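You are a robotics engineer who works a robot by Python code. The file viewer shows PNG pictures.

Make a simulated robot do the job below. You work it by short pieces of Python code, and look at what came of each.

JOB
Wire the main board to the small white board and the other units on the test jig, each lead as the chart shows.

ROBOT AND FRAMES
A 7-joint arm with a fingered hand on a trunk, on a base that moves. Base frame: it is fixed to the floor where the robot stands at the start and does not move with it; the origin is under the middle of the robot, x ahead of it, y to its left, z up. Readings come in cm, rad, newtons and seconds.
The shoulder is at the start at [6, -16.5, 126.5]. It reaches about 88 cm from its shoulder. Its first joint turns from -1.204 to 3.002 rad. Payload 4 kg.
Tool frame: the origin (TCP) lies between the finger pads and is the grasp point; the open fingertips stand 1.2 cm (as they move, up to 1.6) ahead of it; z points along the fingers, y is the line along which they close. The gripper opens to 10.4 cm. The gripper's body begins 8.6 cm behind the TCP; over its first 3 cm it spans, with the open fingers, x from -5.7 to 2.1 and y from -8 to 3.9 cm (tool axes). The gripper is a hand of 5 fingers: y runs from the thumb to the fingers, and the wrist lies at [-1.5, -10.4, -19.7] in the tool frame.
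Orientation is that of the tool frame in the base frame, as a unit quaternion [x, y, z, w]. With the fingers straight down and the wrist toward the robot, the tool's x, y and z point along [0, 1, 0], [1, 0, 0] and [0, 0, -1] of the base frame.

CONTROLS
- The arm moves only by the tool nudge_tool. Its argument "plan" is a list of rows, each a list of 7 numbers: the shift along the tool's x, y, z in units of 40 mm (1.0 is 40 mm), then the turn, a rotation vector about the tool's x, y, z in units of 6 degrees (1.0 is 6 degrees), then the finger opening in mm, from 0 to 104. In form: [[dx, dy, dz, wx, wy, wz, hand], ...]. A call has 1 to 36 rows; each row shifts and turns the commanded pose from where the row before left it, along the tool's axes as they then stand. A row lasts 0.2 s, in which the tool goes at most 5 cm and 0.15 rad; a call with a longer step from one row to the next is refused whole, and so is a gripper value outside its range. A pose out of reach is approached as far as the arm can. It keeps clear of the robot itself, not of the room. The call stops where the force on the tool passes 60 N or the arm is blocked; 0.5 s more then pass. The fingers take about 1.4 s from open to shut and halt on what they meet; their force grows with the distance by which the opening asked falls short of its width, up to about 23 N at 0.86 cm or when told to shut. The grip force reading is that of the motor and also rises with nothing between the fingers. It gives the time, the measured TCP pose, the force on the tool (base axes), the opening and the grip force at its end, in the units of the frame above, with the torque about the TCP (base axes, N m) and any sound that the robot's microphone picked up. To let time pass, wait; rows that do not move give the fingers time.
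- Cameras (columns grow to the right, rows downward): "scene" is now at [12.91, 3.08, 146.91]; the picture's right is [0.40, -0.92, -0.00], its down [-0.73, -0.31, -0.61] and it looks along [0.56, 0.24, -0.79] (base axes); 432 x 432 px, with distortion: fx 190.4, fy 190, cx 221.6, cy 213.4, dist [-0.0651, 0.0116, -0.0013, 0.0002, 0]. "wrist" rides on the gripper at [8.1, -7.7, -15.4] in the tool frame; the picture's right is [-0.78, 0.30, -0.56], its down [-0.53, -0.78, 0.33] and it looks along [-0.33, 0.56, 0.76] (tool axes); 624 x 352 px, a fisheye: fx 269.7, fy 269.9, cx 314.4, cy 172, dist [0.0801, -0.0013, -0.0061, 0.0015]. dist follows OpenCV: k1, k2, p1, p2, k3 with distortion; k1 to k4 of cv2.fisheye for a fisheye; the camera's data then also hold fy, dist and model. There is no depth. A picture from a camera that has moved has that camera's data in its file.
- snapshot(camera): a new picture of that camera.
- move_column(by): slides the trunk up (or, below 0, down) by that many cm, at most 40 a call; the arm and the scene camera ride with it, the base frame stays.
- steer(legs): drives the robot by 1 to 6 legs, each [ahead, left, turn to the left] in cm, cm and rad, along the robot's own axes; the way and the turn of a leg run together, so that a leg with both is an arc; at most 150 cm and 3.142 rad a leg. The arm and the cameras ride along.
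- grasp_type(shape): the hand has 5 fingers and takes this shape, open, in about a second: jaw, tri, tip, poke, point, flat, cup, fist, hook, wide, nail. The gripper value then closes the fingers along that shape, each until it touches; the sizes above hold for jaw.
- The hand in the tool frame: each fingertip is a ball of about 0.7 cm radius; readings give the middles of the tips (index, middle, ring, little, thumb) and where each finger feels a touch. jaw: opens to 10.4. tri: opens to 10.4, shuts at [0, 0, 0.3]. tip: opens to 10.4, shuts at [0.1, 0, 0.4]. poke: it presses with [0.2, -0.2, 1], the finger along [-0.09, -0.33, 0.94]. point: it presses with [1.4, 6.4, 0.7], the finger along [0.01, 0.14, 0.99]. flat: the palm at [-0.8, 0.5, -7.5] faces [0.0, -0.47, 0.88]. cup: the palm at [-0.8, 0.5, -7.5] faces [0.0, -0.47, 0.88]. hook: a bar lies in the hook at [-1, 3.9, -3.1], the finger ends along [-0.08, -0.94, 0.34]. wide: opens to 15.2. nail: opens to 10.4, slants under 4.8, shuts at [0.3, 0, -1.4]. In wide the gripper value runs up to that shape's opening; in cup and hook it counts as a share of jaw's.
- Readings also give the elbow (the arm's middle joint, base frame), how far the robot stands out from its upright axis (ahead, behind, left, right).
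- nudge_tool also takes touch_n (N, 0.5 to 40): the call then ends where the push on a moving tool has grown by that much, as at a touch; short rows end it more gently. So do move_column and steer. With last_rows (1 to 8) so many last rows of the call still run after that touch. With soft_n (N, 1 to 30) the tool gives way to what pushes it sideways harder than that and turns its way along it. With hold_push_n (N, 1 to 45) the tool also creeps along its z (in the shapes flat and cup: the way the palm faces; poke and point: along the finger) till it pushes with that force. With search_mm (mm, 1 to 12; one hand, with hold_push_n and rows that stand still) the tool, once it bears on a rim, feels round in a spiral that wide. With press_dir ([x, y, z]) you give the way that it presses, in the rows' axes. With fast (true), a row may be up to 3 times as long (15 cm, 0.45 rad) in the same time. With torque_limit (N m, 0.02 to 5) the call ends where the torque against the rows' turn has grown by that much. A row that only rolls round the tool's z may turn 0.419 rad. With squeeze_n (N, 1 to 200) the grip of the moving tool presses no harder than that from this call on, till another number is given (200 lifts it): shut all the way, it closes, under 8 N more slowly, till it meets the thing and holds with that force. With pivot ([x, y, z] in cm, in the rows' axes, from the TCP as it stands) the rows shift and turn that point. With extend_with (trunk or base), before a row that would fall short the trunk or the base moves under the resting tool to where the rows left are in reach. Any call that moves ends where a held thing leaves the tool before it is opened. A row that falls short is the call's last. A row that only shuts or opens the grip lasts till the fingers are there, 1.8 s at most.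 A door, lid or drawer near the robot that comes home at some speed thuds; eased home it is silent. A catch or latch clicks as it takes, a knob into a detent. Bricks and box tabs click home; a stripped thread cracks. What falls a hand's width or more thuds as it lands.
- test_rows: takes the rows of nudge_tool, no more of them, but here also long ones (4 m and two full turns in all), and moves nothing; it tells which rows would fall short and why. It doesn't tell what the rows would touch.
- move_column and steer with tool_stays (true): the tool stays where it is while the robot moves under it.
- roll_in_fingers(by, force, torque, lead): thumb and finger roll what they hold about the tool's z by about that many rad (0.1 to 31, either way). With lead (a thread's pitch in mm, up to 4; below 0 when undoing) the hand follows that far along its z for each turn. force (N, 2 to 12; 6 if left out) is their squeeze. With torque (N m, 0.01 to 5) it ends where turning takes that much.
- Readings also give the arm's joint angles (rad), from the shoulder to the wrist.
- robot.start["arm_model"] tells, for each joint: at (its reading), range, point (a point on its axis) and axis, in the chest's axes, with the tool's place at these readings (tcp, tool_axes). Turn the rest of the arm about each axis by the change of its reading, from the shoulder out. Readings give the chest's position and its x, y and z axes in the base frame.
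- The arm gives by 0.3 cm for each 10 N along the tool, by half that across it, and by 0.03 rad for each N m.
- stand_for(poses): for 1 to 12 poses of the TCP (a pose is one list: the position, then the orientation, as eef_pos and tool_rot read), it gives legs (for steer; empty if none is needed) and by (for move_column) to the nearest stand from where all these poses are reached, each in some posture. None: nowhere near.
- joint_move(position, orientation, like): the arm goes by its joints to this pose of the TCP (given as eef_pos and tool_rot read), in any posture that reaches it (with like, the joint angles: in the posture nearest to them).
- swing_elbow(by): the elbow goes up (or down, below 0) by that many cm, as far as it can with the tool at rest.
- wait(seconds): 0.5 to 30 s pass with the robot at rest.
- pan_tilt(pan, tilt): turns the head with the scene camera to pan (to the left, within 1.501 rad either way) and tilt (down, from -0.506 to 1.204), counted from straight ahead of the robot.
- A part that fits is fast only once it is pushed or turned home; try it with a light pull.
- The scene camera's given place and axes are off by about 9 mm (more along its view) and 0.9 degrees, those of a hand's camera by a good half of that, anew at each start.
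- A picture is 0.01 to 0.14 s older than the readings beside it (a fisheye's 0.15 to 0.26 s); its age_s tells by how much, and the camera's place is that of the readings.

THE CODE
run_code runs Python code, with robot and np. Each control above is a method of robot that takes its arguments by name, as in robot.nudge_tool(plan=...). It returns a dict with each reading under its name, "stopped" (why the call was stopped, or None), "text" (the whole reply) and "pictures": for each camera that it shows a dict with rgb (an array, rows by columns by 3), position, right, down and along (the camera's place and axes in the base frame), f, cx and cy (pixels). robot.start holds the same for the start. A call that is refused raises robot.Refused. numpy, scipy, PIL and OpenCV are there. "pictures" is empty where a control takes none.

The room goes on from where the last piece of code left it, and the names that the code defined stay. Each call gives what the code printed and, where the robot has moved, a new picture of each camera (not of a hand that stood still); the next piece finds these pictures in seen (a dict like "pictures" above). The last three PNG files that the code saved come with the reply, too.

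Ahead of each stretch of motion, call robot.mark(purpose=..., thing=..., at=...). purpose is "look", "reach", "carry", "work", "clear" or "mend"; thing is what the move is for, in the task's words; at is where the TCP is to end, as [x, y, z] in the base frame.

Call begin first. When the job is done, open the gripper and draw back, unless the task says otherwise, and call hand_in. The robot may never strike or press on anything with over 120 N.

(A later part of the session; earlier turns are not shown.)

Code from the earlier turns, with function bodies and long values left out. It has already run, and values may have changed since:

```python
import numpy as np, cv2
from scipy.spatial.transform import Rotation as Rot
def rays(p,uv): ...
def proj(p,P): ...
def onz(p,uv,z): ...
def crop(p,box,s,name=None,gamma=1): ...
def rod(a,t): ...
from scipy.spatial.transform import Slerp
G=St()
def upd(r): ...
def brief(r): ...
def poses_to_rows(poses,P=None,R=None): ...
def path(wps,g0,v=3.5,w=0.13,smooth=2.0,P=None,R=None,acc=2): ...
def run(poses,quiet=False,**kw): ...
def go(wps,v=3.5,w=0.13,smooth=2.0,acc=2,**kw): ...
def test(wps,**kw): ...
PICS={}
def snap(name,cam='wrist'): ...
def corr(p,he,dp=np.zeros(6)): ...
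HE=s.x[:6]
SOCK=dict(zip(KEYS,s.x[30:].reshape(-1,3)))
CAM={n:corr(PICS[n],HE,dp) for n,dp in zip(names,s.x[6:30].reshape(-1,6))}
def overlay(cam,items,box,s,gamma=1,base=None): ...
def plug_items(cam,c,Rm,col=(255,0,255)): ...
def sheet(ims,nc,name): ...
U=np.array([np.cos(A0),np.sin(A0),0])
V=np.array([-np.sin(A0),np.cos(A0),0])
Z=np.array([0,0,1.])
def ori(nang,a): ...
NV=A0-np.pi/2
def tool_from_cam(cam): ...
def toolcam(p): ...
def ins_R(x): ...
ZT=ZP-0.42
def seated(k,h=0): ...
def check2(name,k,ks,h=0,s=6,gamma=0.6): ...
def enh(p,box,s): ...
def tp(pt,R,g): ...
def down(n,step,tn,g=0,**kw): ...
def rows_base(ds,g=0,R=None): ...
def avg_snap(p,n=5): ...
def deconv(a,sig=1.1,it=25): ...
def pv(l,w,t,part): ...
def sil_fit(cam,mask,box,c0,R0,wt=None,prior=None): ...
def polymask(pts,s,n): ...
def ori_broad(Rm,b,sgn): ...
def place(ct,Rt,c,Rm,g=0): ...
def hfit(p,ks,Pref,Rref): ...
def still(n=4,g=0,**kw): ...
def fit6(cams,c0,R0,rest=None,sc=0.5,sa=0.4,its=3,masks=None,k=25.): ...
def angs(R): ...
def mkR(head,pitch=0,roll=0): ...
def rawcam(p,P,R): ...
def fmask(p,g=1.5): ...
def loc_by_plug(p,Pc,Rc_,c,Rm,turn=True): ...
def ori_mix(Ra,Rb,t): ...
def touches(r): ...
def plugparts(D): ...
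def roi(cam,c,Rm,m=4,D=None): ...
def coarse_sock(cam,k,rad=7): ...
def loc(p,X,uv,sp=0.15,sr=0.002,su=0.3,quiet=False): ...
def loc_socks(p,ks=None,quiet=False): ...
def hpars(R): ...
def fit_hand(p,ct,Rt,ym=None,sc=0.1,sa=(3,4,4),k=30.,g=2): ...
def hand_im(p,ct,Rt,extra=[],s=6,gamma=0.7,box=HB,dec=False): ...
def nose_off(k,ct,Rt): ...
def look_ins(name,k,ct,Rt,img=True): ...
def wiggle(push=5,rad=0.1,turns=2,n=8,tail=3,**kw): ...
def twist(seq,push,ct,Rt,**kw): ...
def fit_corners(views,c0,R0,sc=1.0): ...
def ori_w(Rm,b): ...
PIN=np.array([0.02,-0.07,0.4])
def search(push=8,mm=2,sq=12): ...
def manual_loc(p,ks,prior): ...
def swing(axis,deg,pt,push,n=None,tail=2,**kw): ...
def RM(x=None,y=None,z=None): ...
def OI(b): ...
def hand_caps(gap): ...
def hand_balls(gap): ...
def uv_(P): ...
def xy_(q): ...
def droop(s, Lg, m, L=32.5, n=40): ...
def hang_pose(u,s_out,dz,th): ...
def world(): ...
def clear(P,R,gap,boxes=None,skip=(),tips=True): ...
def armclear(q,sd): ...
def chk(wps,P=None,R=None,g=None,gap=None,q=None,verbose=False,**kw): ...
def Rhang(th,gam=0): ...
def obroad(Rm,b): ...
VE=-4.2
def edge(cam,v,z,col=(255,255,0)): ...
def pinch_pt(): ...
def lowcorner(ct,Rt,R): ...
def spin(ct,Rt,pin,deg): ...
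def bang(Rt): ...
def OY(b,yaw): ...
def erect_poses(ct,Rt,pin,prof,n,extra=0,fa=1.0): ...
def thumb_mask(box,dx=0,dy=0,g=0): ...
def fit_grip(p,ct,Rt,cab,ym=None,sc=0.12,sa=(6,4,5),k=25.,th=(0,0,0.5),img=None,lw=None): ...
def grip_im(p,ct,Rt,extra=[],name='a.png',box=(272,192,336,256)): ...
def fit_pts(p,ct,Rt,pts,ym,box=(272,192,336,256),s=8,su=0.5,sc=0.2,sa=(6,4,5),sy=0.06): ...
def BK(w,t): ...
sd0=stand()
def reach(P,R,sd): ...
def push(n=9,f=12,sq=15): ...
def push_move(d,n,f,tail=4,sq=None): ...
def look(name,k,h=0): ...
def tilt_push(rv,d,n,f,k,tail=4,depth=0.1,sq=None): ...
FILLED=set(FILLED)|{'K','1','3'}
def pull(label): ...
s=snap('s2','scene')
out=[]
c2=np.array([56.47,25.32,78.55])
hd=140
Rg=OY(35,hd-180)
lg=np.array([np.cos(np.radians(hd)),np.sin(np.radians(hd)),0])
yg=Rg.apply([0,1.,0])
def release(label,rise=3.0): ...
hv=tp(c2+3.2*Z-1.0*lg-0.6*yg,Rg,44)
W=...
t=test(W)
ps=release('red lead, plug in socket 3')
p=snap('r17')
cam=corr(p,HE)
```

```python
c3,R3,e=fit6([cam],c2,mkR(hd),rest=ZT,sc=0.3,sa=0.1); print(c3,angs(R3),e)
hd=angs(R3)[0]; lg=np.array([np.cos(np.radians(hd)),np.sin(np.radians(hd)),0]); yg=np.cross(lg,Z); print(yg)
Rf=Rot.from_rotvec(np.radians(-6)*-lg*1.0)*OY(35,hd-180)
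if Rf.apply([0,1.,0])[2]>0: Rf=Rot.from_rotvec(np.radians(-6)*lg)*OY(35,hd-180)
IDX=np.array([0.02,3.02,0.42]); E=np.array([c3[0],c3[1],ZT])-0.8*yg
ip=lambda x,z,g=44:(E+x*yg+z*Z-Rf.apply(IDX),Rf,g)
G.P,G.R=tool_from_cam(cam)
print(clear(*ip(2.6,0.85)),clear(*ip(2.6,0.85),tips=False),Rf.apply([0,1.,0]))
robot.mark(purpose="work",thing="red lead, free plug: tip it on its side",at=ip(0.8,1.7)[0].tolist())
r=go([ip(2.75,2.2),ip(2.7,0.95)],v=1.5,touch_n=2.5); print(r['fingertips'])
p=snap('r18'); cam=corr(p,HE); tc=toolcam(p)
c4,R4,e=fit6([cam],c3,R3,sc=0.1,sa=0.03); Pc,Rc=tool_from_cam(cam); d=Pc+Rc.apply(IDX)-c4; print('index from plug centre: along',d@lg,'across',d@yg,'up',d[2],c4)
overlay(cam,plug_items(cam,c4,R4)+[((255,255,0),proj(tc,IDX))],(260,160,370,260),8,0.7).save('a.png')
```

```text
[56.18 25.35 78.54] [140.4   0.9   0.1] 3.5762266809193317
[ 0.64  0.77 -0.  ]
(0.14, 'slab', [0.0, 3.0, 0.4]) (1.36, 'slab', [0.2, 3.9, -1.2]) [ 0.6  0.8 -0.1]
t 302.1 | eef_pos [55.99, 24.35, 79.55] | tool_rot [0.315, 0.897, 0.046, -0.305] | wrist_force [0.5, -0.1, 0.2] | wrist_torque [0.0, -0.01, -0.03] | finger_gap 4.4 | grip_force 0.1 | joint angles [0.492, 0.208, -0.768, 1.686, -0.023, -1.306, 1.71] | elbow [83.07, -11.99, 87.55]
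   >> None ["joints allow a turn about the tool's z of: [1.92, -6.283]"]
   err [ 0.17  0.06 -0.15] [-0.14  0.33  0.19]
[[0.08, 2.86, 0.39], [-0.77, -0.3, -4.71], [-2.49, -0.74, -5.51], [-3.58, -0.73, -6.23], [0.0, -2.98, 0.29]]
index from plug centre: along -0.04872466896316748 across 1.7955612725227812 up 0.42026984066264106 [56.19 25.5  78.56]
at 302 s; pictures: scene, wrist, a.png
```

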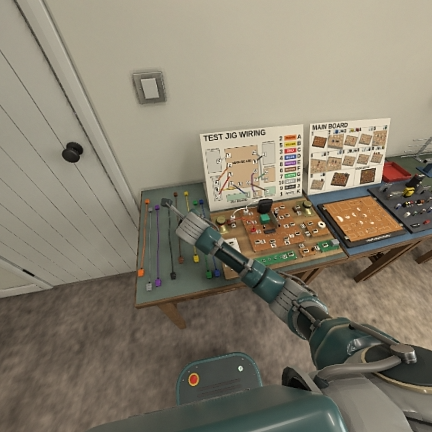

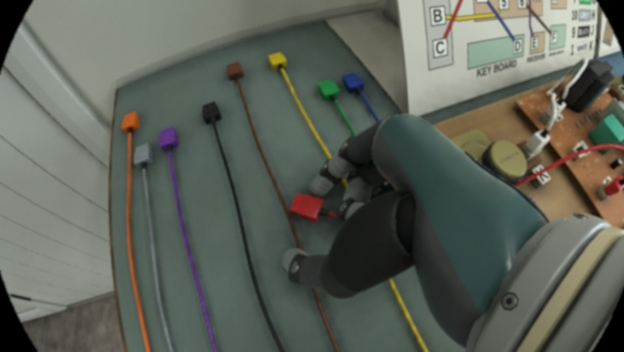

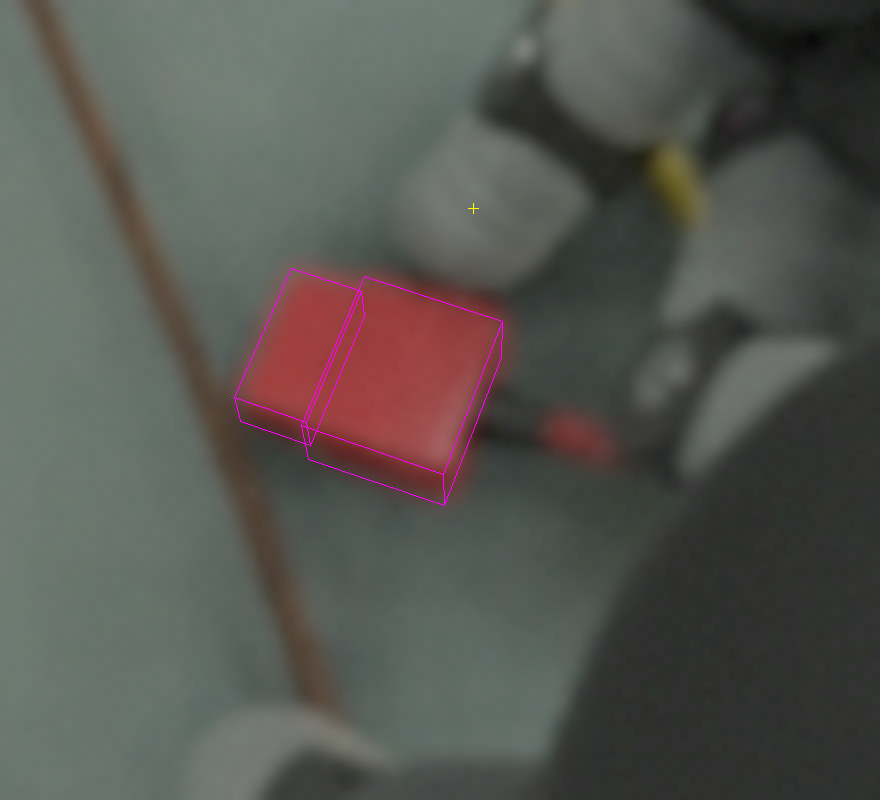

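```python
pts=np.array([(2.6,0.85),(2.35,0.76),(2.15,0.8),(1.9,1.15),(1.6,1.5),(1.22,1.8),(0.8,2.0),(0.45,2.15)])
ds=[d_[0]*yg+d_[1]*Z for d_ in np.diff(pts,axis=0)]
r=upd(robot.nudge_tool(plan=rows_base(ds,g=44))); brief(r)
p=snap('r19'); cam=corr(p,HE); crop(p,(260,160,370,260),8,'a.png',0.7)
```

```text
t 304.5 | eef_pos [54.44, 22.91, 80.84] | tool_rot [0.315, 0.897, 0.046, -0.305] | wrist_force [0.1, -0.7, -0.3] | wrist_torque [0.01, -0.01, 0.0] | finger_gap 4.38 | grip_force 0.1 | joint angles [0.482, 0.185, -0.782, 1.744, -0.051, -1.37, 1.719] | elbow [82.34, -12.07, 87.43]
   >> None ["joints allow a turn about the tool's z of: [1.396, -6.283]"]
at 304 s; pictures: scene, wrist, a.png
```

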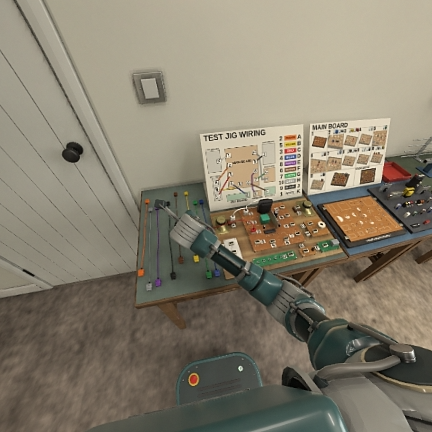

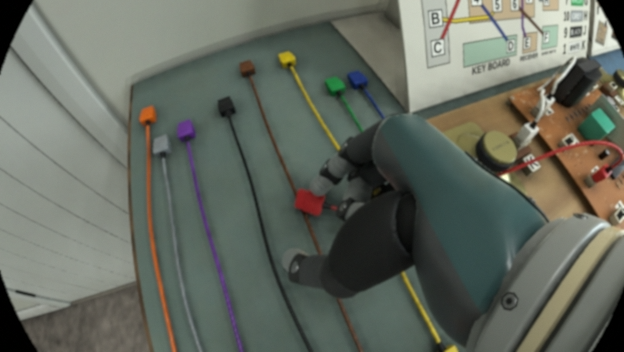

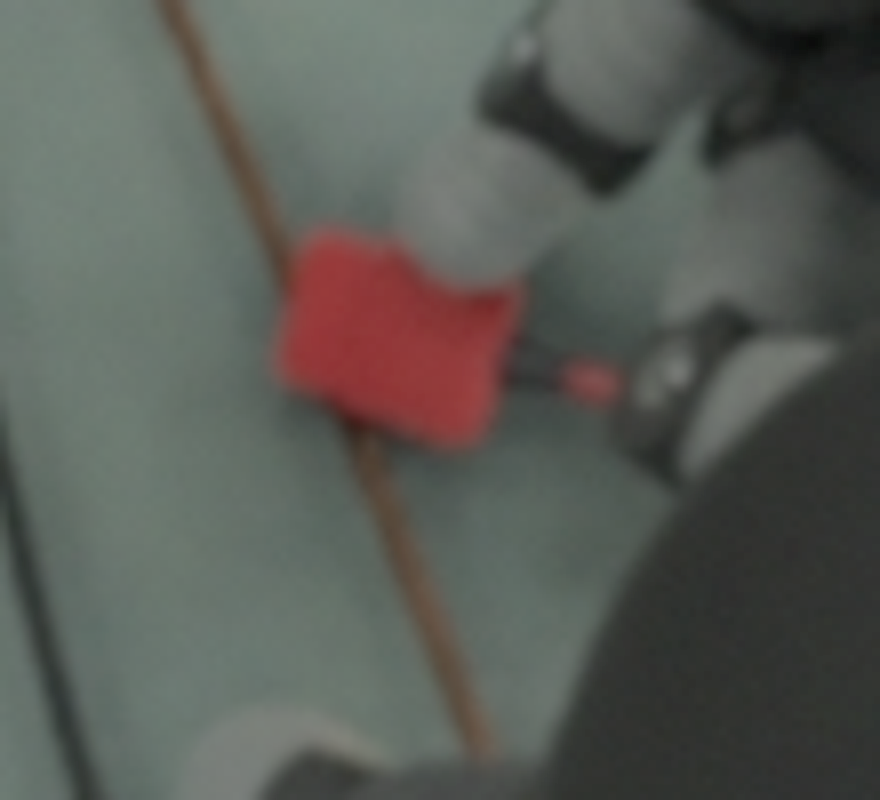

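```python
def imask(p,IDX,r=9.5):
    tc=toolcam(p); u=proj(tc,IDX)[0]
    def m(box):
        a=np.ones((box[3]-box[1],box[2]-box[0]),np.uint8); cv2.line(a,tuple(int(round(v)) for v in u-box[:2]),tuple(int(round(v)) for v in u-box[:2]+[18,-22]),0,int(2*r+2)); return a
    return m
out=[]
for roll in (-30,-55):
    R0=mkR(hd+5,0,roll); c0=c4-1.3*yg+0.45*Z
    c5,R5,e=fit6([cam],c0,R0,rest=ZT,sc=0.4,sa=0.25,masks=[imask(p,IDX)]); print(c5,angs(R5),R5[:,2],e); out.append(overlay(cam,plug_items(cam,c5,R5),(285,175,345,225),8,0.7))
    Pc,Rc=tool_from_cam(cam); print('index in plug',R5.T@(Pc+Rc.apply(IDX)-c5))
sheet(out,2,'a.png')
```

```text
[55.38 24.63 79.05] [146.4  -4.7 -46.9] [-0.36 -0.64  0.68] 4.943211146020465
index in plug [-0.14 -1.49  0.22]
[55.38 24.58 79.05] [143.5  -2.8 -64.1] [-0.52 -0.74  0.43] 4.803913261566641
index in plug [-0.11 -1.51 -0.28]
at 304 s; pictures: a.png
```

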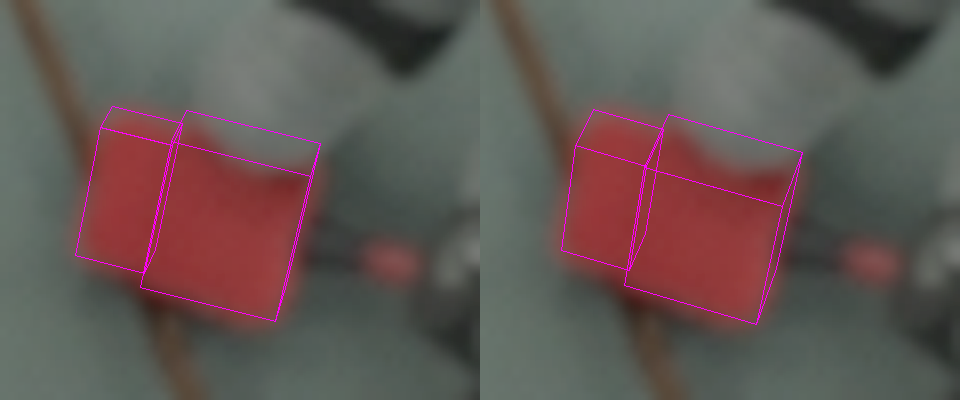

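```python
pts=np.array([(0,0),(-0.3,0.08),(-0.65,0.12),(-1.0,0.12),(-1.1,0.45),(-0.7,0.8)])
ds=[d_[0]*yg+d_[1]*Z for d_ in np.diff(pts,axis=0)]
r=upd(robot.nudge_tool(plan=rows_base(ds,g=44))); brief(r)
p=snap('r20'); cam=corr(p,HE); crop(p,(260,160,370,260),8,'a.png',0.7)
```

```text
t 305.9 | eef_pos [53.91, 22.28, 81.68] | tool_rot [0.315, 0.897, 0.046, -0.305] | wrist_force [0.1, -0.1, -0.1] | wrist_torque [0.0, 0.0, 0.02] | finger_gap 4.34 | grip_force 0.0 | joint angles [0.483, 0.171, -0.784, 1.763, -0.059, -1.401, 1.717] | elbow [81.99, -12.22, 87.32]
   >> None ["joints allow a turn about the tool's z of: [1.222, -6.283]"]
at 306 s; pictures: scene, wrist, a.png
```

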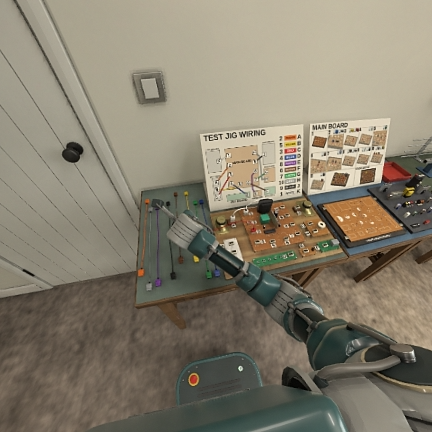

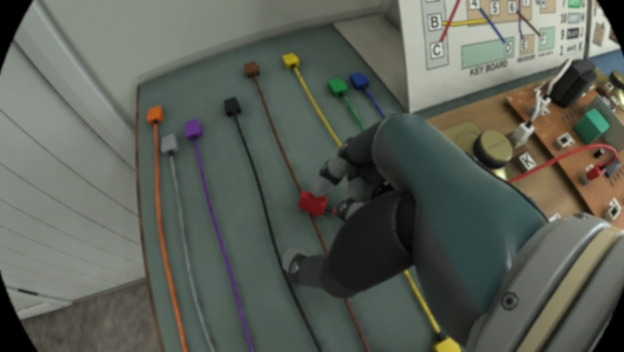

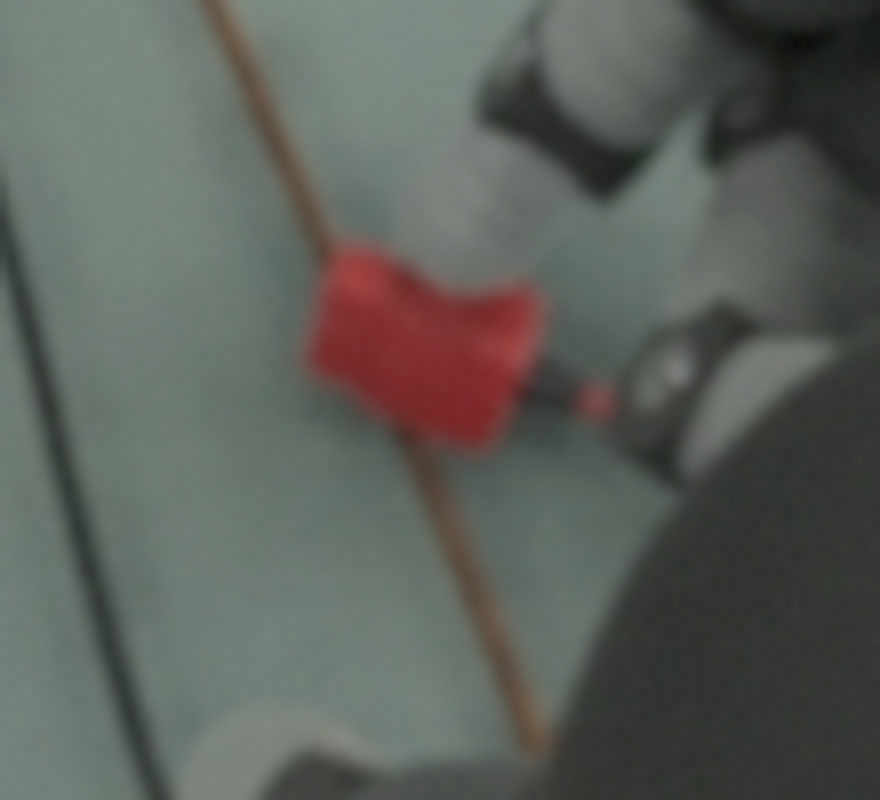

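```python
out=[]
for roll in (-70,-90):
    R0=mkR(hd+3,0,roll); c0=c5-0.5*yg+0.1*Z
    c6,R6,e=fit6([cam],c0,R0,rest=ZT+0.15,sc=0.4,sa=0.2,masks=[imask(p,IDX)]); print(c6,angs(R6),R6[:,2],e); out.append(overlay(cam,plug_items(cam,c6,R6),(285,175,345,225),8,0.7))
    Pc,Rc=tool_from_cam(cam); print('index in plug',R6.T@(Pc+Rc.apply(IDX)-c6))
sheet(out,2,'a.png')
for b in (-35,-40,-45): print(b,reach(SOCK['C']+Z,OI(b),sd0),clear(SOCK['C']+1.1*Z,OI(b),6,tips=False))
```

```text
[55.03 24.32 79.2 ] [137.1  -6.3 -75.3] [-0.64 -0.73  0.23] 4.8318127933478
index in plug [ 0.24 -2.   -0.29]
[55.04 24.28 79.24] [140.5 -12.2 -74.3] [-0.6  -0.78  0.17] 4.996139335839861
index in plug [ 0.41 -1.92 -0.45]
-35 0.0 (1.29, 'SB', [0.2, 2.0, -1.2])
-40 0.0 (1.22, 'SB', [0.2, 2.0, -1.2])
-45 0.0 (1.15, 'SB', [0.2, 2.0, -1.2])
at 306 s; pictures: a.png
```

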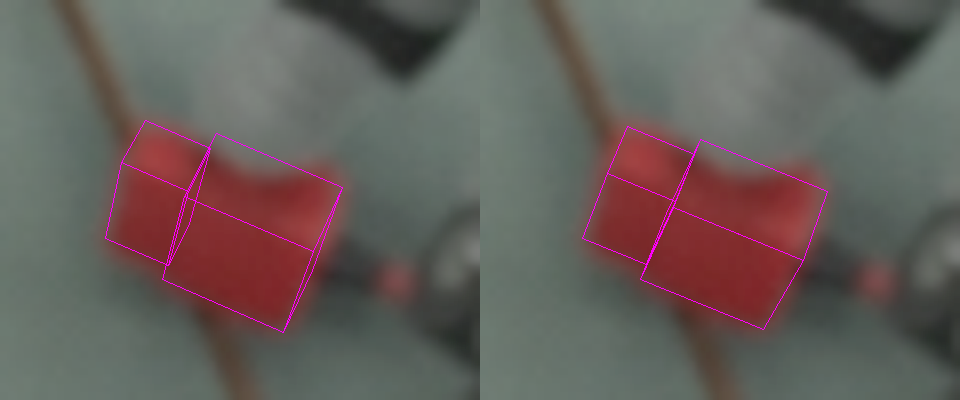

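```python
c6=np.array([55.035,24.3,79.2]); R6=mkR(139,-8,-77)
def obroad1(Rm,b):
    """type I/II by sign of b (bang convention); tool y = -t"""
    y=-Rm[:,2]; l=Rm[:,0]; x0=np.cross(y,l); b=np.radians(b); z=np.cos(b)*l+np.sin(b)*x0; return RM(y=y,z=z)
tgt=c6-0.2*R6[:,0]
for b in (-50,-54,-58,-62): print(b,clear(*tp(tgt,obroad1(R6,b),22),tips=False),clear(*tp(tgt,obroad1(R6,b),22)))
Rg=obroad1(R6,-57); print(bang(Rg.inv().as_matrix()@R6))
G.P,G.R=tool_from_cam(cam)
up=-R6[:,1] if R6[2,1]<0 else R6[:,1]
W=[tp(tgt+2.1*up,Rg,26),tp(tgt+0.1*up,Rg,22)]
chk(W,v=1.2); print(test(W).split('\n')[0])
robot.mark(purpose="reach",thing="red lead, free plug, by its broad faces",at=W[-1][0].tolist())
r=go(W,v=1.3,smooth=1,touch_n=2.5); print(r['fingertips'])
p=snap('r21'); cam=corr(p,HE); tc=toolcam(p); Pc,Rc=tool_from_cam(cam)
c7,R7,e=fit6([cam],c6,R6,sc=0.1,sa=0.05,masks=[fmask(p)]); print(c7,angs(R7),e,'in tool',Rc.inv().apply(c7-Pc),Rc.inv().apply(c6-Pc))
overlay(cam,plug_items(cam,c7,R7),(260,180,350,260),8,0.7).save('a.png')
```

```text
-50 (-0.1, 'slab', [-4.4, 1.6, -4.7]) (-0.1, 'slab', [-4.4, 1.6, -4.7])
-54 (0.36, 'slab', [-4.4, 1.6, -4.7]) (-0.1, 'slab', [0.0, 1.9, 0.4])
-58 (0.81, 'slab', [-4.4, 1.6, -4.7]) (-0.1, 'slab', [0.0, 1.9, 0.4])
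-62 (0.97, 'slab', [0.2, 2.8, -1.2]) (-0.1, 'slab', [0.0, 1.9, 0.4])
-57.00000000000001
rows 7 clear [2.24, 2.12, 1.95, 1.57, 0.91, 0.23, -0.0] min (-0.0, 'slab', [0.0, 1.9, 0.4]) arm (5.8, 'SC') ik 0.0 margin 0.58 q [ 0.44  0.19 -0.69  1.69  0.03 -1.25  1.77]
every row is in reach
t 310.4 | eef_pos [55.67, 24.08, 79.45] | tool_rot [0.347, 0.864, 0.021, -0.363] | wrist_force [0.9, 0.1, 2.9] | wrist_torque [0.02, -0.06, -0.02] | finger_gap 2.03 | grip_force 0.0 | joint angles [0.454, 0.215, -0.724, 1.702, 0.033, -1.251, 1.794] | elbow [83.54, -12.79, 87.31]
   >> stopped in row 6: the force on the tool changed by as much as was asked; the commanded pose now lies on the row's line, as far along as the tool got ['touch: [[-0.56, 1.87, 1.12], -, -, -, -]', "joints allow a turn about the tool's z of: [2.094, -6.283]", "stopped in row 6: the force on the tool changed by as much as was asked; the commanded pose now lies on the row's line, as far along as the tool got"]
   err [ 0.16 -0.02 -0.08] [ 0.27 -0.31  0.1 ]
[[0.0, 1.82, 0.4], [-0.87, -0.32, -4.7], [-2.49, -0.74, -5.51], [-3.58, -0.73, -6.23], [0.02, -1.89, 0.27]]
[55.16 24.73 78.94] [137.4 -12.5 -63.3] 6.3890115724052166 in tool [0.15 0.42 0.92] [ 0.12 -0.04  0.68]
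at 310 s; pictures: scene, wrist, a.png
```

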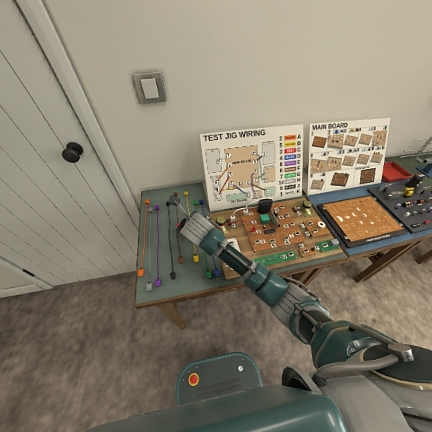

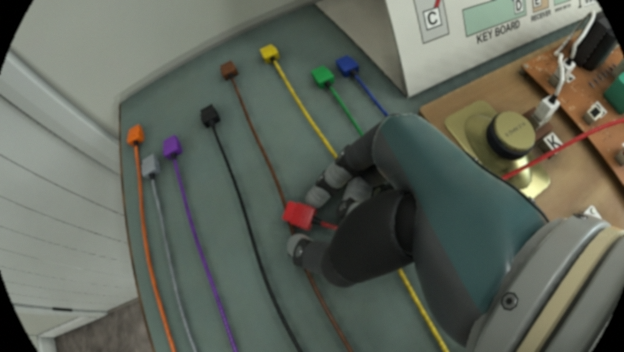

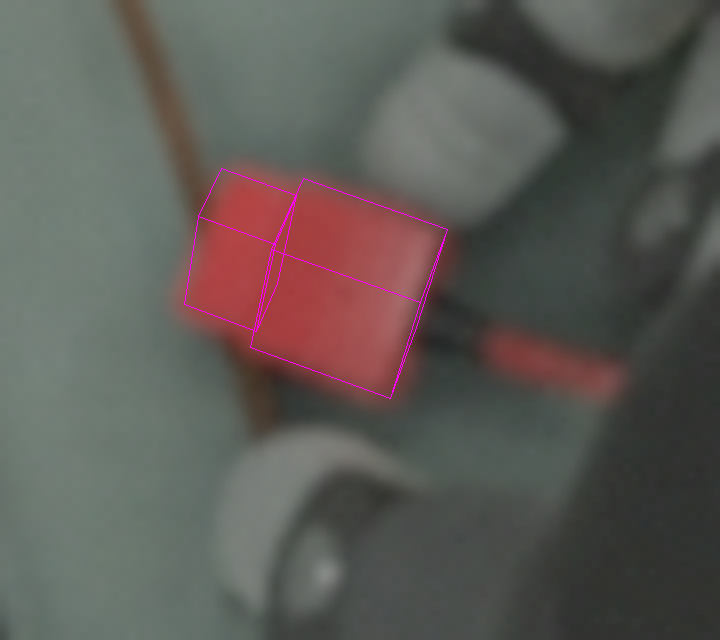

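```python
out=[]
for roll,z in ((-10,78.6),(-35,78.85),(-60,79.05)):
    R0=mkR(138,-3,roll); c0=onz(cam,[(300,216)],z)[0]
    c7,R7,e=fit6([cam],c0,R0,rest=ZT+0.05,sc=0.4,sa=0.25,masks=[fmask(p,0.5)]); print(c7,angs(R7),e,'in tool',Rc.inv().apply(c7-Pc)); out.append(overlay(cam,plug_items(cam,c7,R7),(275,190,330,240),8,0.7))
out.append(crop(deconv(avg_snap(p,3),it=10),(275,190,330,240),8,gamma=0.7))
sheet(out,2,'a.png')
```

```text
[55.1  24.8  78.67] [136.4  -6.7  -2.3] 5.063991379001558 in tool [0.04 0.5  1.18]
[55.18 24.81 78.79] [136.   -3.8 -14.3] 4.922498979713662 in tool [0.09 0.53 1.04]
[55.17 24.68 79.09] [137.5 -12.7 -62.4] 6.268847184042928 in tool [0.21 0.36 0.79]
at 310 s; pictures: a.png
```

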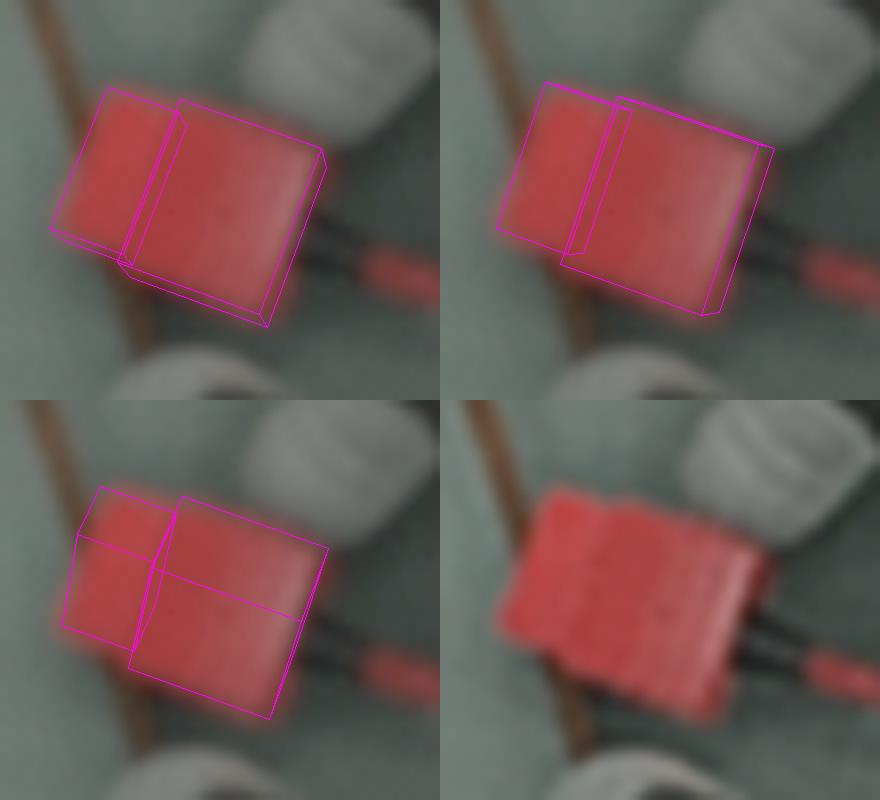

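```python
c7=np.array([55.14,24.8,78.72]); R7=mkR(136,-5,-8)
for u,z in ((77,69),(82,67),(87,68),(73,71)):
  for yaw in (30,0,-25,-50):
    o=[]
    for b in (25,40,55,70,90):
        R_=OY(b,yaw); P_=tp(xy_([u,VE-3,z]),R_,0)[0]; e=reach(P_,R_,sd0); cl=clear(P_,R_,22)[0]
        o.append('%d:%s/%.1f'%(b,'ok' if e<0.1 else 'X',cl))
    print(u,z,yaw,' '.join(o))
for P_,R_ in [(xy_([82,VE-3,69]),ori(NV,-60)),(xy_([82,VE-4,72]),ori(NV,-30)),(xy_([82,VE-6,78]),ori(NV,0)),(xy_([76,VE-6,78]),ori(NV,0)),(xy_([76,VE-4,72]),ori(NV-0.5,-20))]: print(reach(P_,R_,sd0),clear(P_,R_,20))
```

```text
77 69 30 25:ok/-2.7 40:ok/-2.7 55:ok/-2.9 70:ok/-3.1 90:ok/-0.8
77 69 0 25:ok/-1.2 40:ok/-1.1 55:ok/-0.6 70:ok/0.8 90:ok/3.5
77 69 -25 25:ok/-0.2 40:ok/0.5 55:ok/1.5 70:ok/2.7 90:ok/4.4
77 69 -50 25:ok/1.1 40:ok/2.2 55:ok/3.3 70:ok/4.2 90:ok/5.3
82 67 30 25:ok/-1.7 40:ok/-1.6 55:ok/-2.9 70:ok/-2.0 90:ok/-0.9
82 67 0 25:ok/-0.7 40:ok/-0.3 55:ok/1.0 70:ok/2.7 90:ok/5.5
82 67 -25 25:ok/0.2 40:ok/1.3 55:ok/2.6 70:ok/4.2 90:ok/6.3
82 67 -50 25:ok/1.7 40:ok/3.2 55:ok/4.6 70:ok/5.8 90:ok/7.1
87 68 30 25:ok/-2.1 40:ok/-2.0 55:ok/-2.9 70:ok/-2.6 90:ok/-1.0
87 68 0 25:ok/-1.1 40:ok/-0.8 55:ok/0.1 70:ok/1.8 90:ok/4.5
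87 68 -25 25:ok/-0.0 40:ok/0.9 55:ok/2.0 70:ok/3.4 90:ok/5.4
87 68 -50 25:ok/1.4 40:ok/2.7 55:ok/3.9 70:ok/5.0 90:ok/6.2
73 71 30 25:ok/-2.9 40:ok/-3.1 55:ok/-3.2 70:ok/-3.7 90:ok/-0.3
73 71 0 25:ok/-1.4 40:ok/-1.4 55:ok/-1.2 70:ok/-0.9 90:ok/1.6
73 71 -25 25:ok/-0.7 40:ok/-0.1 55:ok/0.5 70:ok/1.3 90:ok/2.5
73 71 -50 25:ok/0.6 40:ok/1.3 55:ok/2.1 70:ok/2.9 90:ok/3.5
0.0 (3.97, 'slab', [-4.4, 1.6, -4.7])
0.0 (1.65, 'slab', [-4.4, 1.6, -4.7])
0.0 (3.91, 'slab', [-2.7, 2.4, -3.6])
0.0 (3.91, 'slab', [-2.7, 2.4, -3.6])
0.0 (0.12, 'slab', [-4.4, 1.6, -4.7])
at 310 s; pictures: none, as the robot has not moved
```

```python
br=onz(cam,[(274,175),(280,195),(293,232),(312,280),(330,315)],78.26); print(br)
lg=R7[:,0].copy(); lg[2]=0; lg/=np.linalg.norm(lg); yg=np.cross(lg,Z)
print('brown in plug axes (along, across)',np.c_[(br-c7)@lg,(br-c7)@yg])
for nm,t_ in (('idx',0),('thumb',4)):
    d=Pc+Rc.apply(np.array(G.r['fingertips'][t_]))-c7; print(nm,d@lg,d@yg,d[2]+c7[2]-ZT)
```

```text
[[54.22 29.14 78.26]
 [54.09 27.29 78.26]
 [53.97 24.13 78.26]
 [53.92 20.38 78.26]
 [54.1  17.7  78.26]]
brown in plug axes (along, across) [[ 3.67  2.48]
 [ 2.49  1.06]
 [ 0.38 -1.3 ]
 [-2.19 -4.03]
 [-4.19 -5.83]]
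idx -0.39071075110636055 1.4239733209511276 0.8221879745597107
thumb -0.7743512364013503 -2.1527261765191303 1.7394887337650005
at 310 s; pictures: none, as the robot has not moved
```

```python
hd=136; Rw=ori(np.radians(hd),36); base=np.array([c7[0],c7[1],ZT])
G.P,G.R=tool_from_cam(cam)
W=[tp(base-0.2*lg+0.35*yg+1.3*Z,Rw,22),tp(base-0.2*lg+0.9*yg+1.15*Z,Rw,22),tp(base-0.2*lg+1.5*yg+1.02*Z,Rw,22)]
chk(W,v=0.6,smooth=1,acc=1)
robot.mark(purpose="mend",thing="red lead, free plug, by its sides",at=W[-1][0].tolist())
r=go(W,v=0.6,smooth=1,acc=1); print(r['fingertips'])
p=snap('r22'); cam=corr(p,HE); Pc,Rc=tool_from_cam(cam)
c8,R8,e=fit6([cam],c7+1.2*yg-0.15*Z,mkR(hd-8),rest=ZT,sc=0.5,sa=0.15,masks=[fmask(p,0.5)]); print(c8,angs(R8),e,'in tool',Rc.inv().apply(c8-Pc),'pin h',(Pc+Rc.apply(PIN))[2]-ZT)
overlay(cam,plug_items(cam,c8,R8),(260,180,350,260),8,0.7).save('a.png')
```

```text
rows 5 clear [0.2, 0.45, 0.33, 0.19, 0.13] min (0.13, 'slab', [0.0, -1.9, 0.4]) arm (5.6, 'whiteb') ik 0.0 margin 0.56 q [ 0.5   0.17 -0.82  1.63 -0.22 -1.33  1.84]
t 311.6 | eef_pos [56.41, 25.5, 79.51] | tool_rot [0.361, 0.881, 0.112, -0.286] | wrist_force [0.4, 0.3, -0.4] | wrist_torque [-0.01, -0.02, -0.02] | finger_gap 2.33 | grip_force 0.1 | joint angles [0.525, 0.195, -0.86, 1.646, -0.192, -1.36, 1.881] | elbow [82.47, -11.19, 88.17]
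   >> None ["joints allow a turn about the tool's z of: [2.094, -6.283]"]
   err [-0.15 -0.12  0.08] [-0.55  0.19 -0.39]
[[0.0, 1.82, 0.4], [-0.87, -0.32, -4.7], [-2.49, -0.74, -5.51], [-3.58, -0.73, -6.23], [0.02, -1.89, 0.27]]
[55.78 25.76 78.62] [141.5   1.4   5.6] 6.07330470305716 in tool [ 0.05 -0.41  1.13] pin h 1.0861253854067598
at 312 s; pictures: scene, wrist, a.png
```

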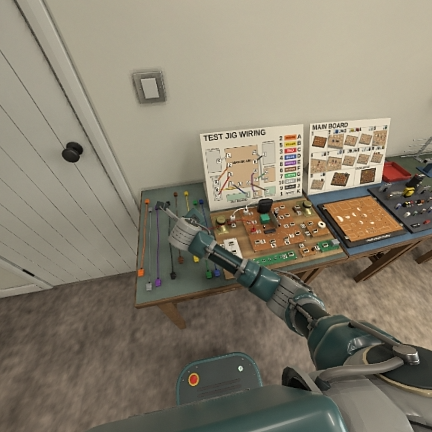

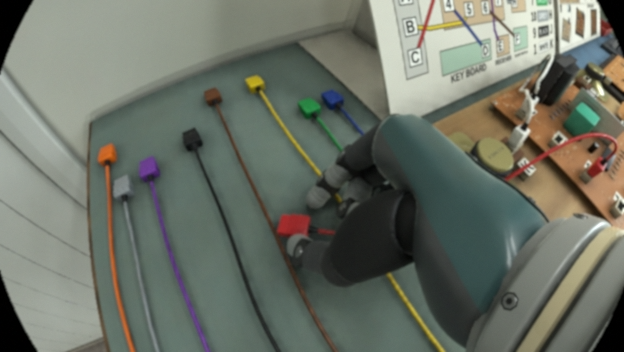

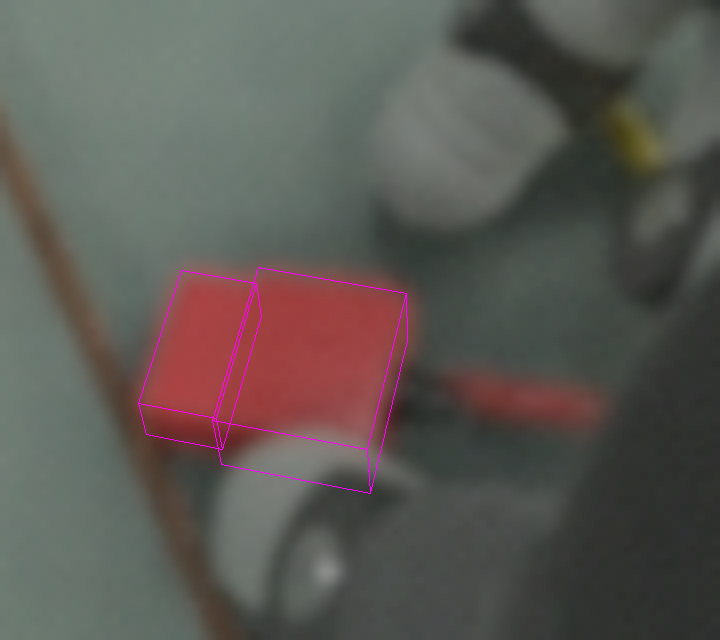

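```python
def wpinch(sq=7):
    r=down(6,0.08,1.8,g=22)
    dn=G.R.inv().apply([0,0,-1.]).tolist()
    r=upd(robot.nudge_tool(plan=[[0,0,0,0,0,0,0]]*2,hold_push_n=2,press_dir=dn,squeeze_n=sq)); G.g=0; brief(r); return r
G.P,G.R=Pc,Rc; Rw=ori(np.radians(140),36); lg=R8[:,0]
w=tp(np.r_[(c8-0.15*lg+0.2*yg)[:2],ZT+1.05],Rw,22); r=run([w],quiet=True)
r=wpinch()
ok=0.7<G.gap<1.6
Rrel=ori(NV-0.3,-20); rel=tp(xy_([77,VE-5,73]),Rrel,0)
sl=Slerp([0,1],Rot.concatenate([G.R,Rrel]))
W=[(G.P+4*Z+0.5*U-1.5*V,sl(0.05),0),(np.array([63,10,89.]),sl(0.45),0),(np.array([73,-4.5,84.]),sl(0.85),0),rel]
chk(W,gap=14,smooth=3); t=test(W); print(t)
```

```text
t 313.8 | eef_pos [56.23, 25.55, 79.36] | tool_rot [0.323, 0.894, 0.106, -0.292] | wrist_force [0.9, 0.5, 1.5] | wrist_torque [0.02, 0.01, 0.02] | finger_gap 2.34 | grip_force 0.0 | joint angles [0.534, 0.232, -0.878, 1.646, -0.143, -1.281, 1.847] | elbow [83.92, -10.87, 88.44]
   >> stopped in row 5: the force on the tool changed by as much as was asked; the commanded pose now lies on the row's line, as far along as the tool got ['touch: [-, -, -, -, [-0.48, -2.07, 1.25]]', "joints allow a turn about the tool's z of: [2.269, -6.283]", "stopped in row 5: the force on the tool changed by as much as was asked; the commanded pose now lies on the row's line, as far along as the tool got"]
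[[0.0, 1.82, 0.4], [-0.87, -0.32, -4.7], [-2.49, -0.74, -5.51], [-3.58, -0.73, -6.23], [0.02, -1.89, 0.27]]
t 315.1 | eef_pos [56.27, 25.52, 79.34] | tool_rot [0.323, 0.894, 0.106, -0.292] | wrist_force [-0.3, -1.6, 1.8] | wrist_torque [-0.02, 0.06, 0.01] | finger_gap 1.05 | grip_force 4.8 | joint angles [0.532, 0.234, -0.876, 1.648, -0.141, -1.281, 1.845] | elbow [83.92, -10.87, 88.44]
   >> None ['mean force: [-0.68, -0.71, 1.91]', 'touch: [[0.14, 0.81, 0.4], -, -, -, [0.03, -0.88, 0.51]]', "joints allow a turn about the tool's z of: [2.269, -6.283]"]
rows 20 clear [0.82, 2.75, 4.18, 5.29, 6.07, 6.85, 7.65, 8.32, 8.52, 7.78, 6.69, 5.38, 5.01, 5.2, 4.82, 3.89, 2.97, 2.9, 1.98, 1.61] min (0.82, 'slab', [0.0, -1.5, 0.4]) arm (6.0, 'SC') ik 2.83 margin 0.05 q [-0.63  0.65  0.03  2.32  0.91 -0.96 -1.13]
would fall short: row 3 (row 3: joint 4 at its end (1 is at the shoulder); short by 8.7 cm and 0.401 rad; another posture of the arm reaches the last pose; with extend_with the robot looks for a place from which the rows are in reach)
fingertips at the last pose, as now bent (base frame): [[76.1, -5.1, 72.8], [77.5, -6.4, 78.3], [78.1, -5.3, 79.6], [78.4, -4.6, 80.6], [78.7, -5.8, 73.0]]
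at 315 s; pictures: scene, wrist
```

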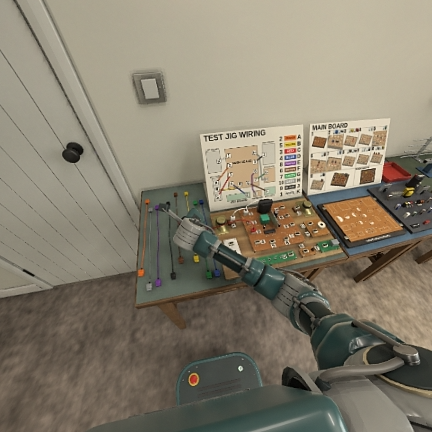

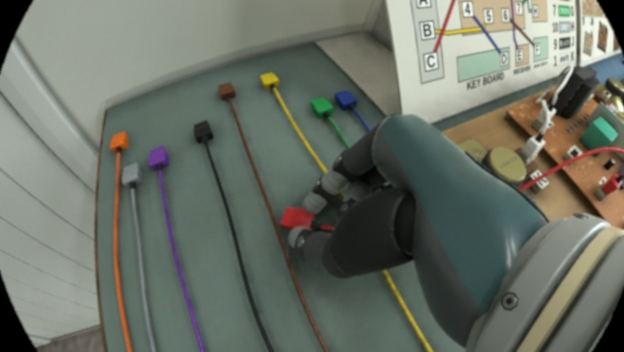

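```python
Rrel=ori(NV-0.15,-12); rel=tp(xy_([77,VE-5,74]),Rrel,0)
W=[(G.P+4*Z+0.5*U-1.5*V,ori(np.radians(150),33),0),(np.array([62,11,87.]),ori(np.radians(220),20),0),(np.array([72,-2.5,84.]),ori(NV-0.15,12),0),rel]
chk(W,gap=14,smooth=3,w=0.145); t=test(W); print(t)
ps=path(W,0,smooth=3,w=0.145); print(robot.test_rows(plan=poses_to_rows(ps))['text'].split('\n')[0])
```

```text
rows 21 clear [0.82, 2.7, 3.87, 4.7, 5.08, 5.29, 5.64, 6.13, 6.75, 7.11, 7.21, 6.61, 5.65, 4.33, 3.95, 3.86, 3.33, 2.49, 2.36, 1.75, 1.46] min (0.82, 'slab', [0.0, -1.5, 0.4]) arm (6.0, 'keys') ik 0.0 margin 0.24 q [ 0.28  1.39 -1.11  2.27  1.11 -0.46 -0.72]
every row is in reach
fingertips at the last pose, as now bent (base frame): [[76.1, -5.3, 73.9], [77.7, -5.7, 79.4], [78.2, -4.3, 80.5], [78.3, -3.4, 81.4], [78.8, -5.6, 74.0]]
every row is in reach
at 315 s; pictures: scene, wrist
```

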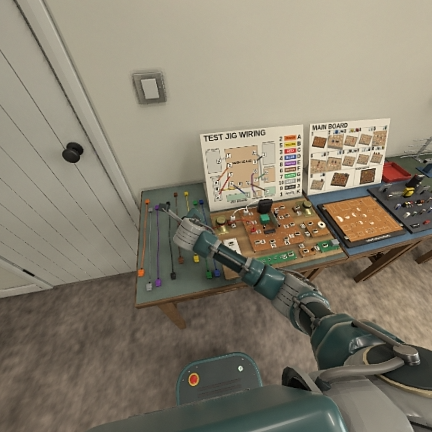

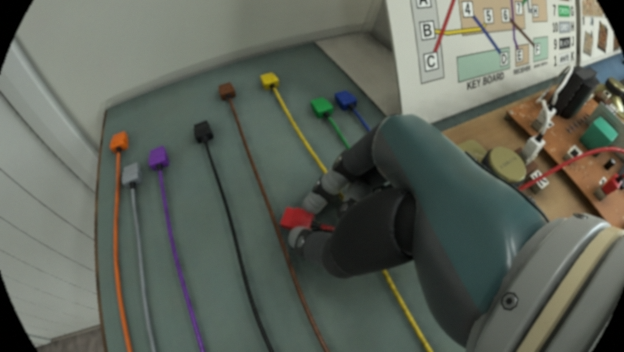

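```python
robot.mark(purpose="carry",thing="red lead, free plug, to hang over the bench edge",at=rel[0].tolist())
r=run(ps)
p0=snap('r23')
if not r['stopped']:
    r=upd(robot.nudge_tool(plan=[[0,0,0,0,0,0,30]])); G.g=30; brief(r)
p=snap('r24'); s=snap('s3','scene'); sheet([crop(p0,(0,0,624,352),1.5),crop(s,(190,190,310,330),4,gamma=0.8)],2,'a.png')
```

```text
t 319.8 | eef_pos [77.36, -5.55, 74.25] | tool_rot [-0.666, 0.738, 0.071, 0.081] | wrist_force [0.1, -0.3, 0.6] | wrist_torque [0.0, 0.0, 0.02] | finger_gap 0.95 | grip_force 3.6 | joint angles [0.295, 1.375, -1.119, 2.272, 1.063, -0.476, -0.684] | elbow [110.53, -25.16, 109.06]
   >> None ['touch: [[-0.07, 0.75, 0.41], -, -, -, [0.02, -0.76, 0.39]]', "joints allow a turn about the tool's z of: [0.0, -3.84]"]
   err [ 0.09  0.08 -0.15] [ 0.35 -0.21  0.01]
t 321.6 | eef_pos [77.35, -5.53, 74.22] | tool_rot [-0.667, 0.738, 0.071, 0.08] | wrist_force [0.3, -0.9, -0.9] | wrist_torque [0.02, 0.0, -0.02] | finger_gap 2.98 | grip_force 0.0 | joint angles [0.297, 1.374, -1.119, 2.272, 1.065, -0.476, -0.686] | elbow [110.51, -25.64, 108.83]
   >> None ['mean force: [-0.01, 0.07, -0.28]', "joints allow a turn about the tool's z of: [0.0, -3.84]"]
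at 322 s; pictures: scene, wrist, a.png
```

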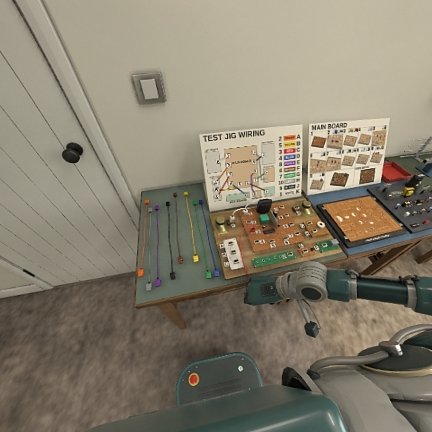

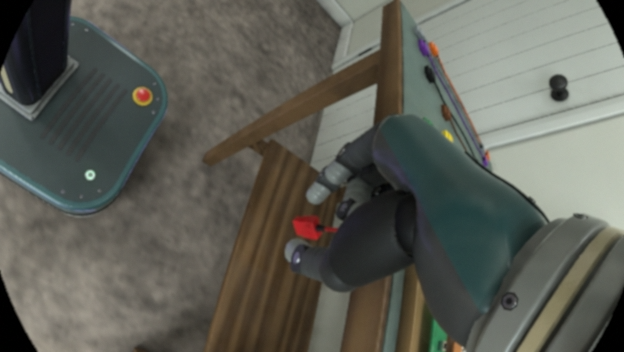

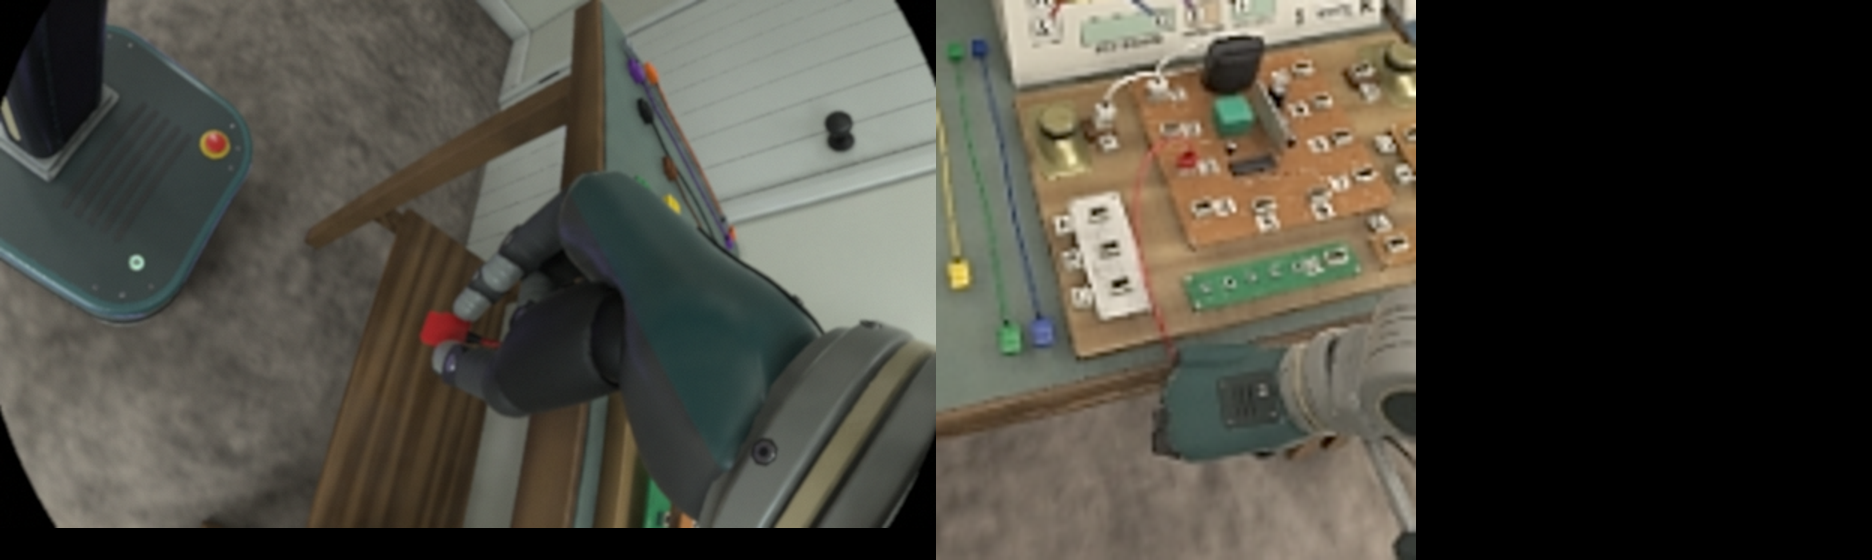

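```python
p=snap('r24'); cam=corr(p,HE); CAM['r24']=cam
def Rtw(th,gam,tw): return Rhang(th,gam)@rod(np.array([1.,0,0]),np.radians(tw))
def hangpars(R):
    l=uv_(R[:,0]); t=uv_(R[:,2]); return 'droop %.0f gam %.0f t-yaw %.0f t_z %.2f'%(np.degrees(-np.arcsin(l[2])),np.degrees(np.arctan2(-l[0],-l[1])),(np.degrees(np.arctan2(t[0],-t[1]))+90)%180-90,t[2])
out=[]; res=[]
d=rays(cam,[(307,228)])[0]
for tw in (0,45,-45):
    c0=cam['position']+d*21.0
    c_,R_,e=fit6([cam],c0,Rtw(65,10,tw),sc=1.0,sa=0.4,masks=[fmask(p,0.5)]); print(uv_(c_),hangpars(R_),e); res.append((c_,R_)); out.append(overlay(cam,plug_items(cam,c_,R_),(282,204,338,252),8,0.7))
out.append(crop(deconv(avg_snap(p,3),it=10),(282,204,338,252),8,gamma=0.7)); sheet(out,2,'a.png')
```

```text
[76.76 -7.69 72.5 ] droop 80 gam 22 t-yaw 57 t_z 0.03 4.745871363348158
[76.44 -7.31 72.36] droop 71 gam 33 t-yaw -53 t_z 0.31 9.188328530668157
[76.71 -7.58 72.37] droop 80 gam 20 t-yaw 56 t_z 0.04 4.6195235201714295
at 322 s; pictures: a.png
```

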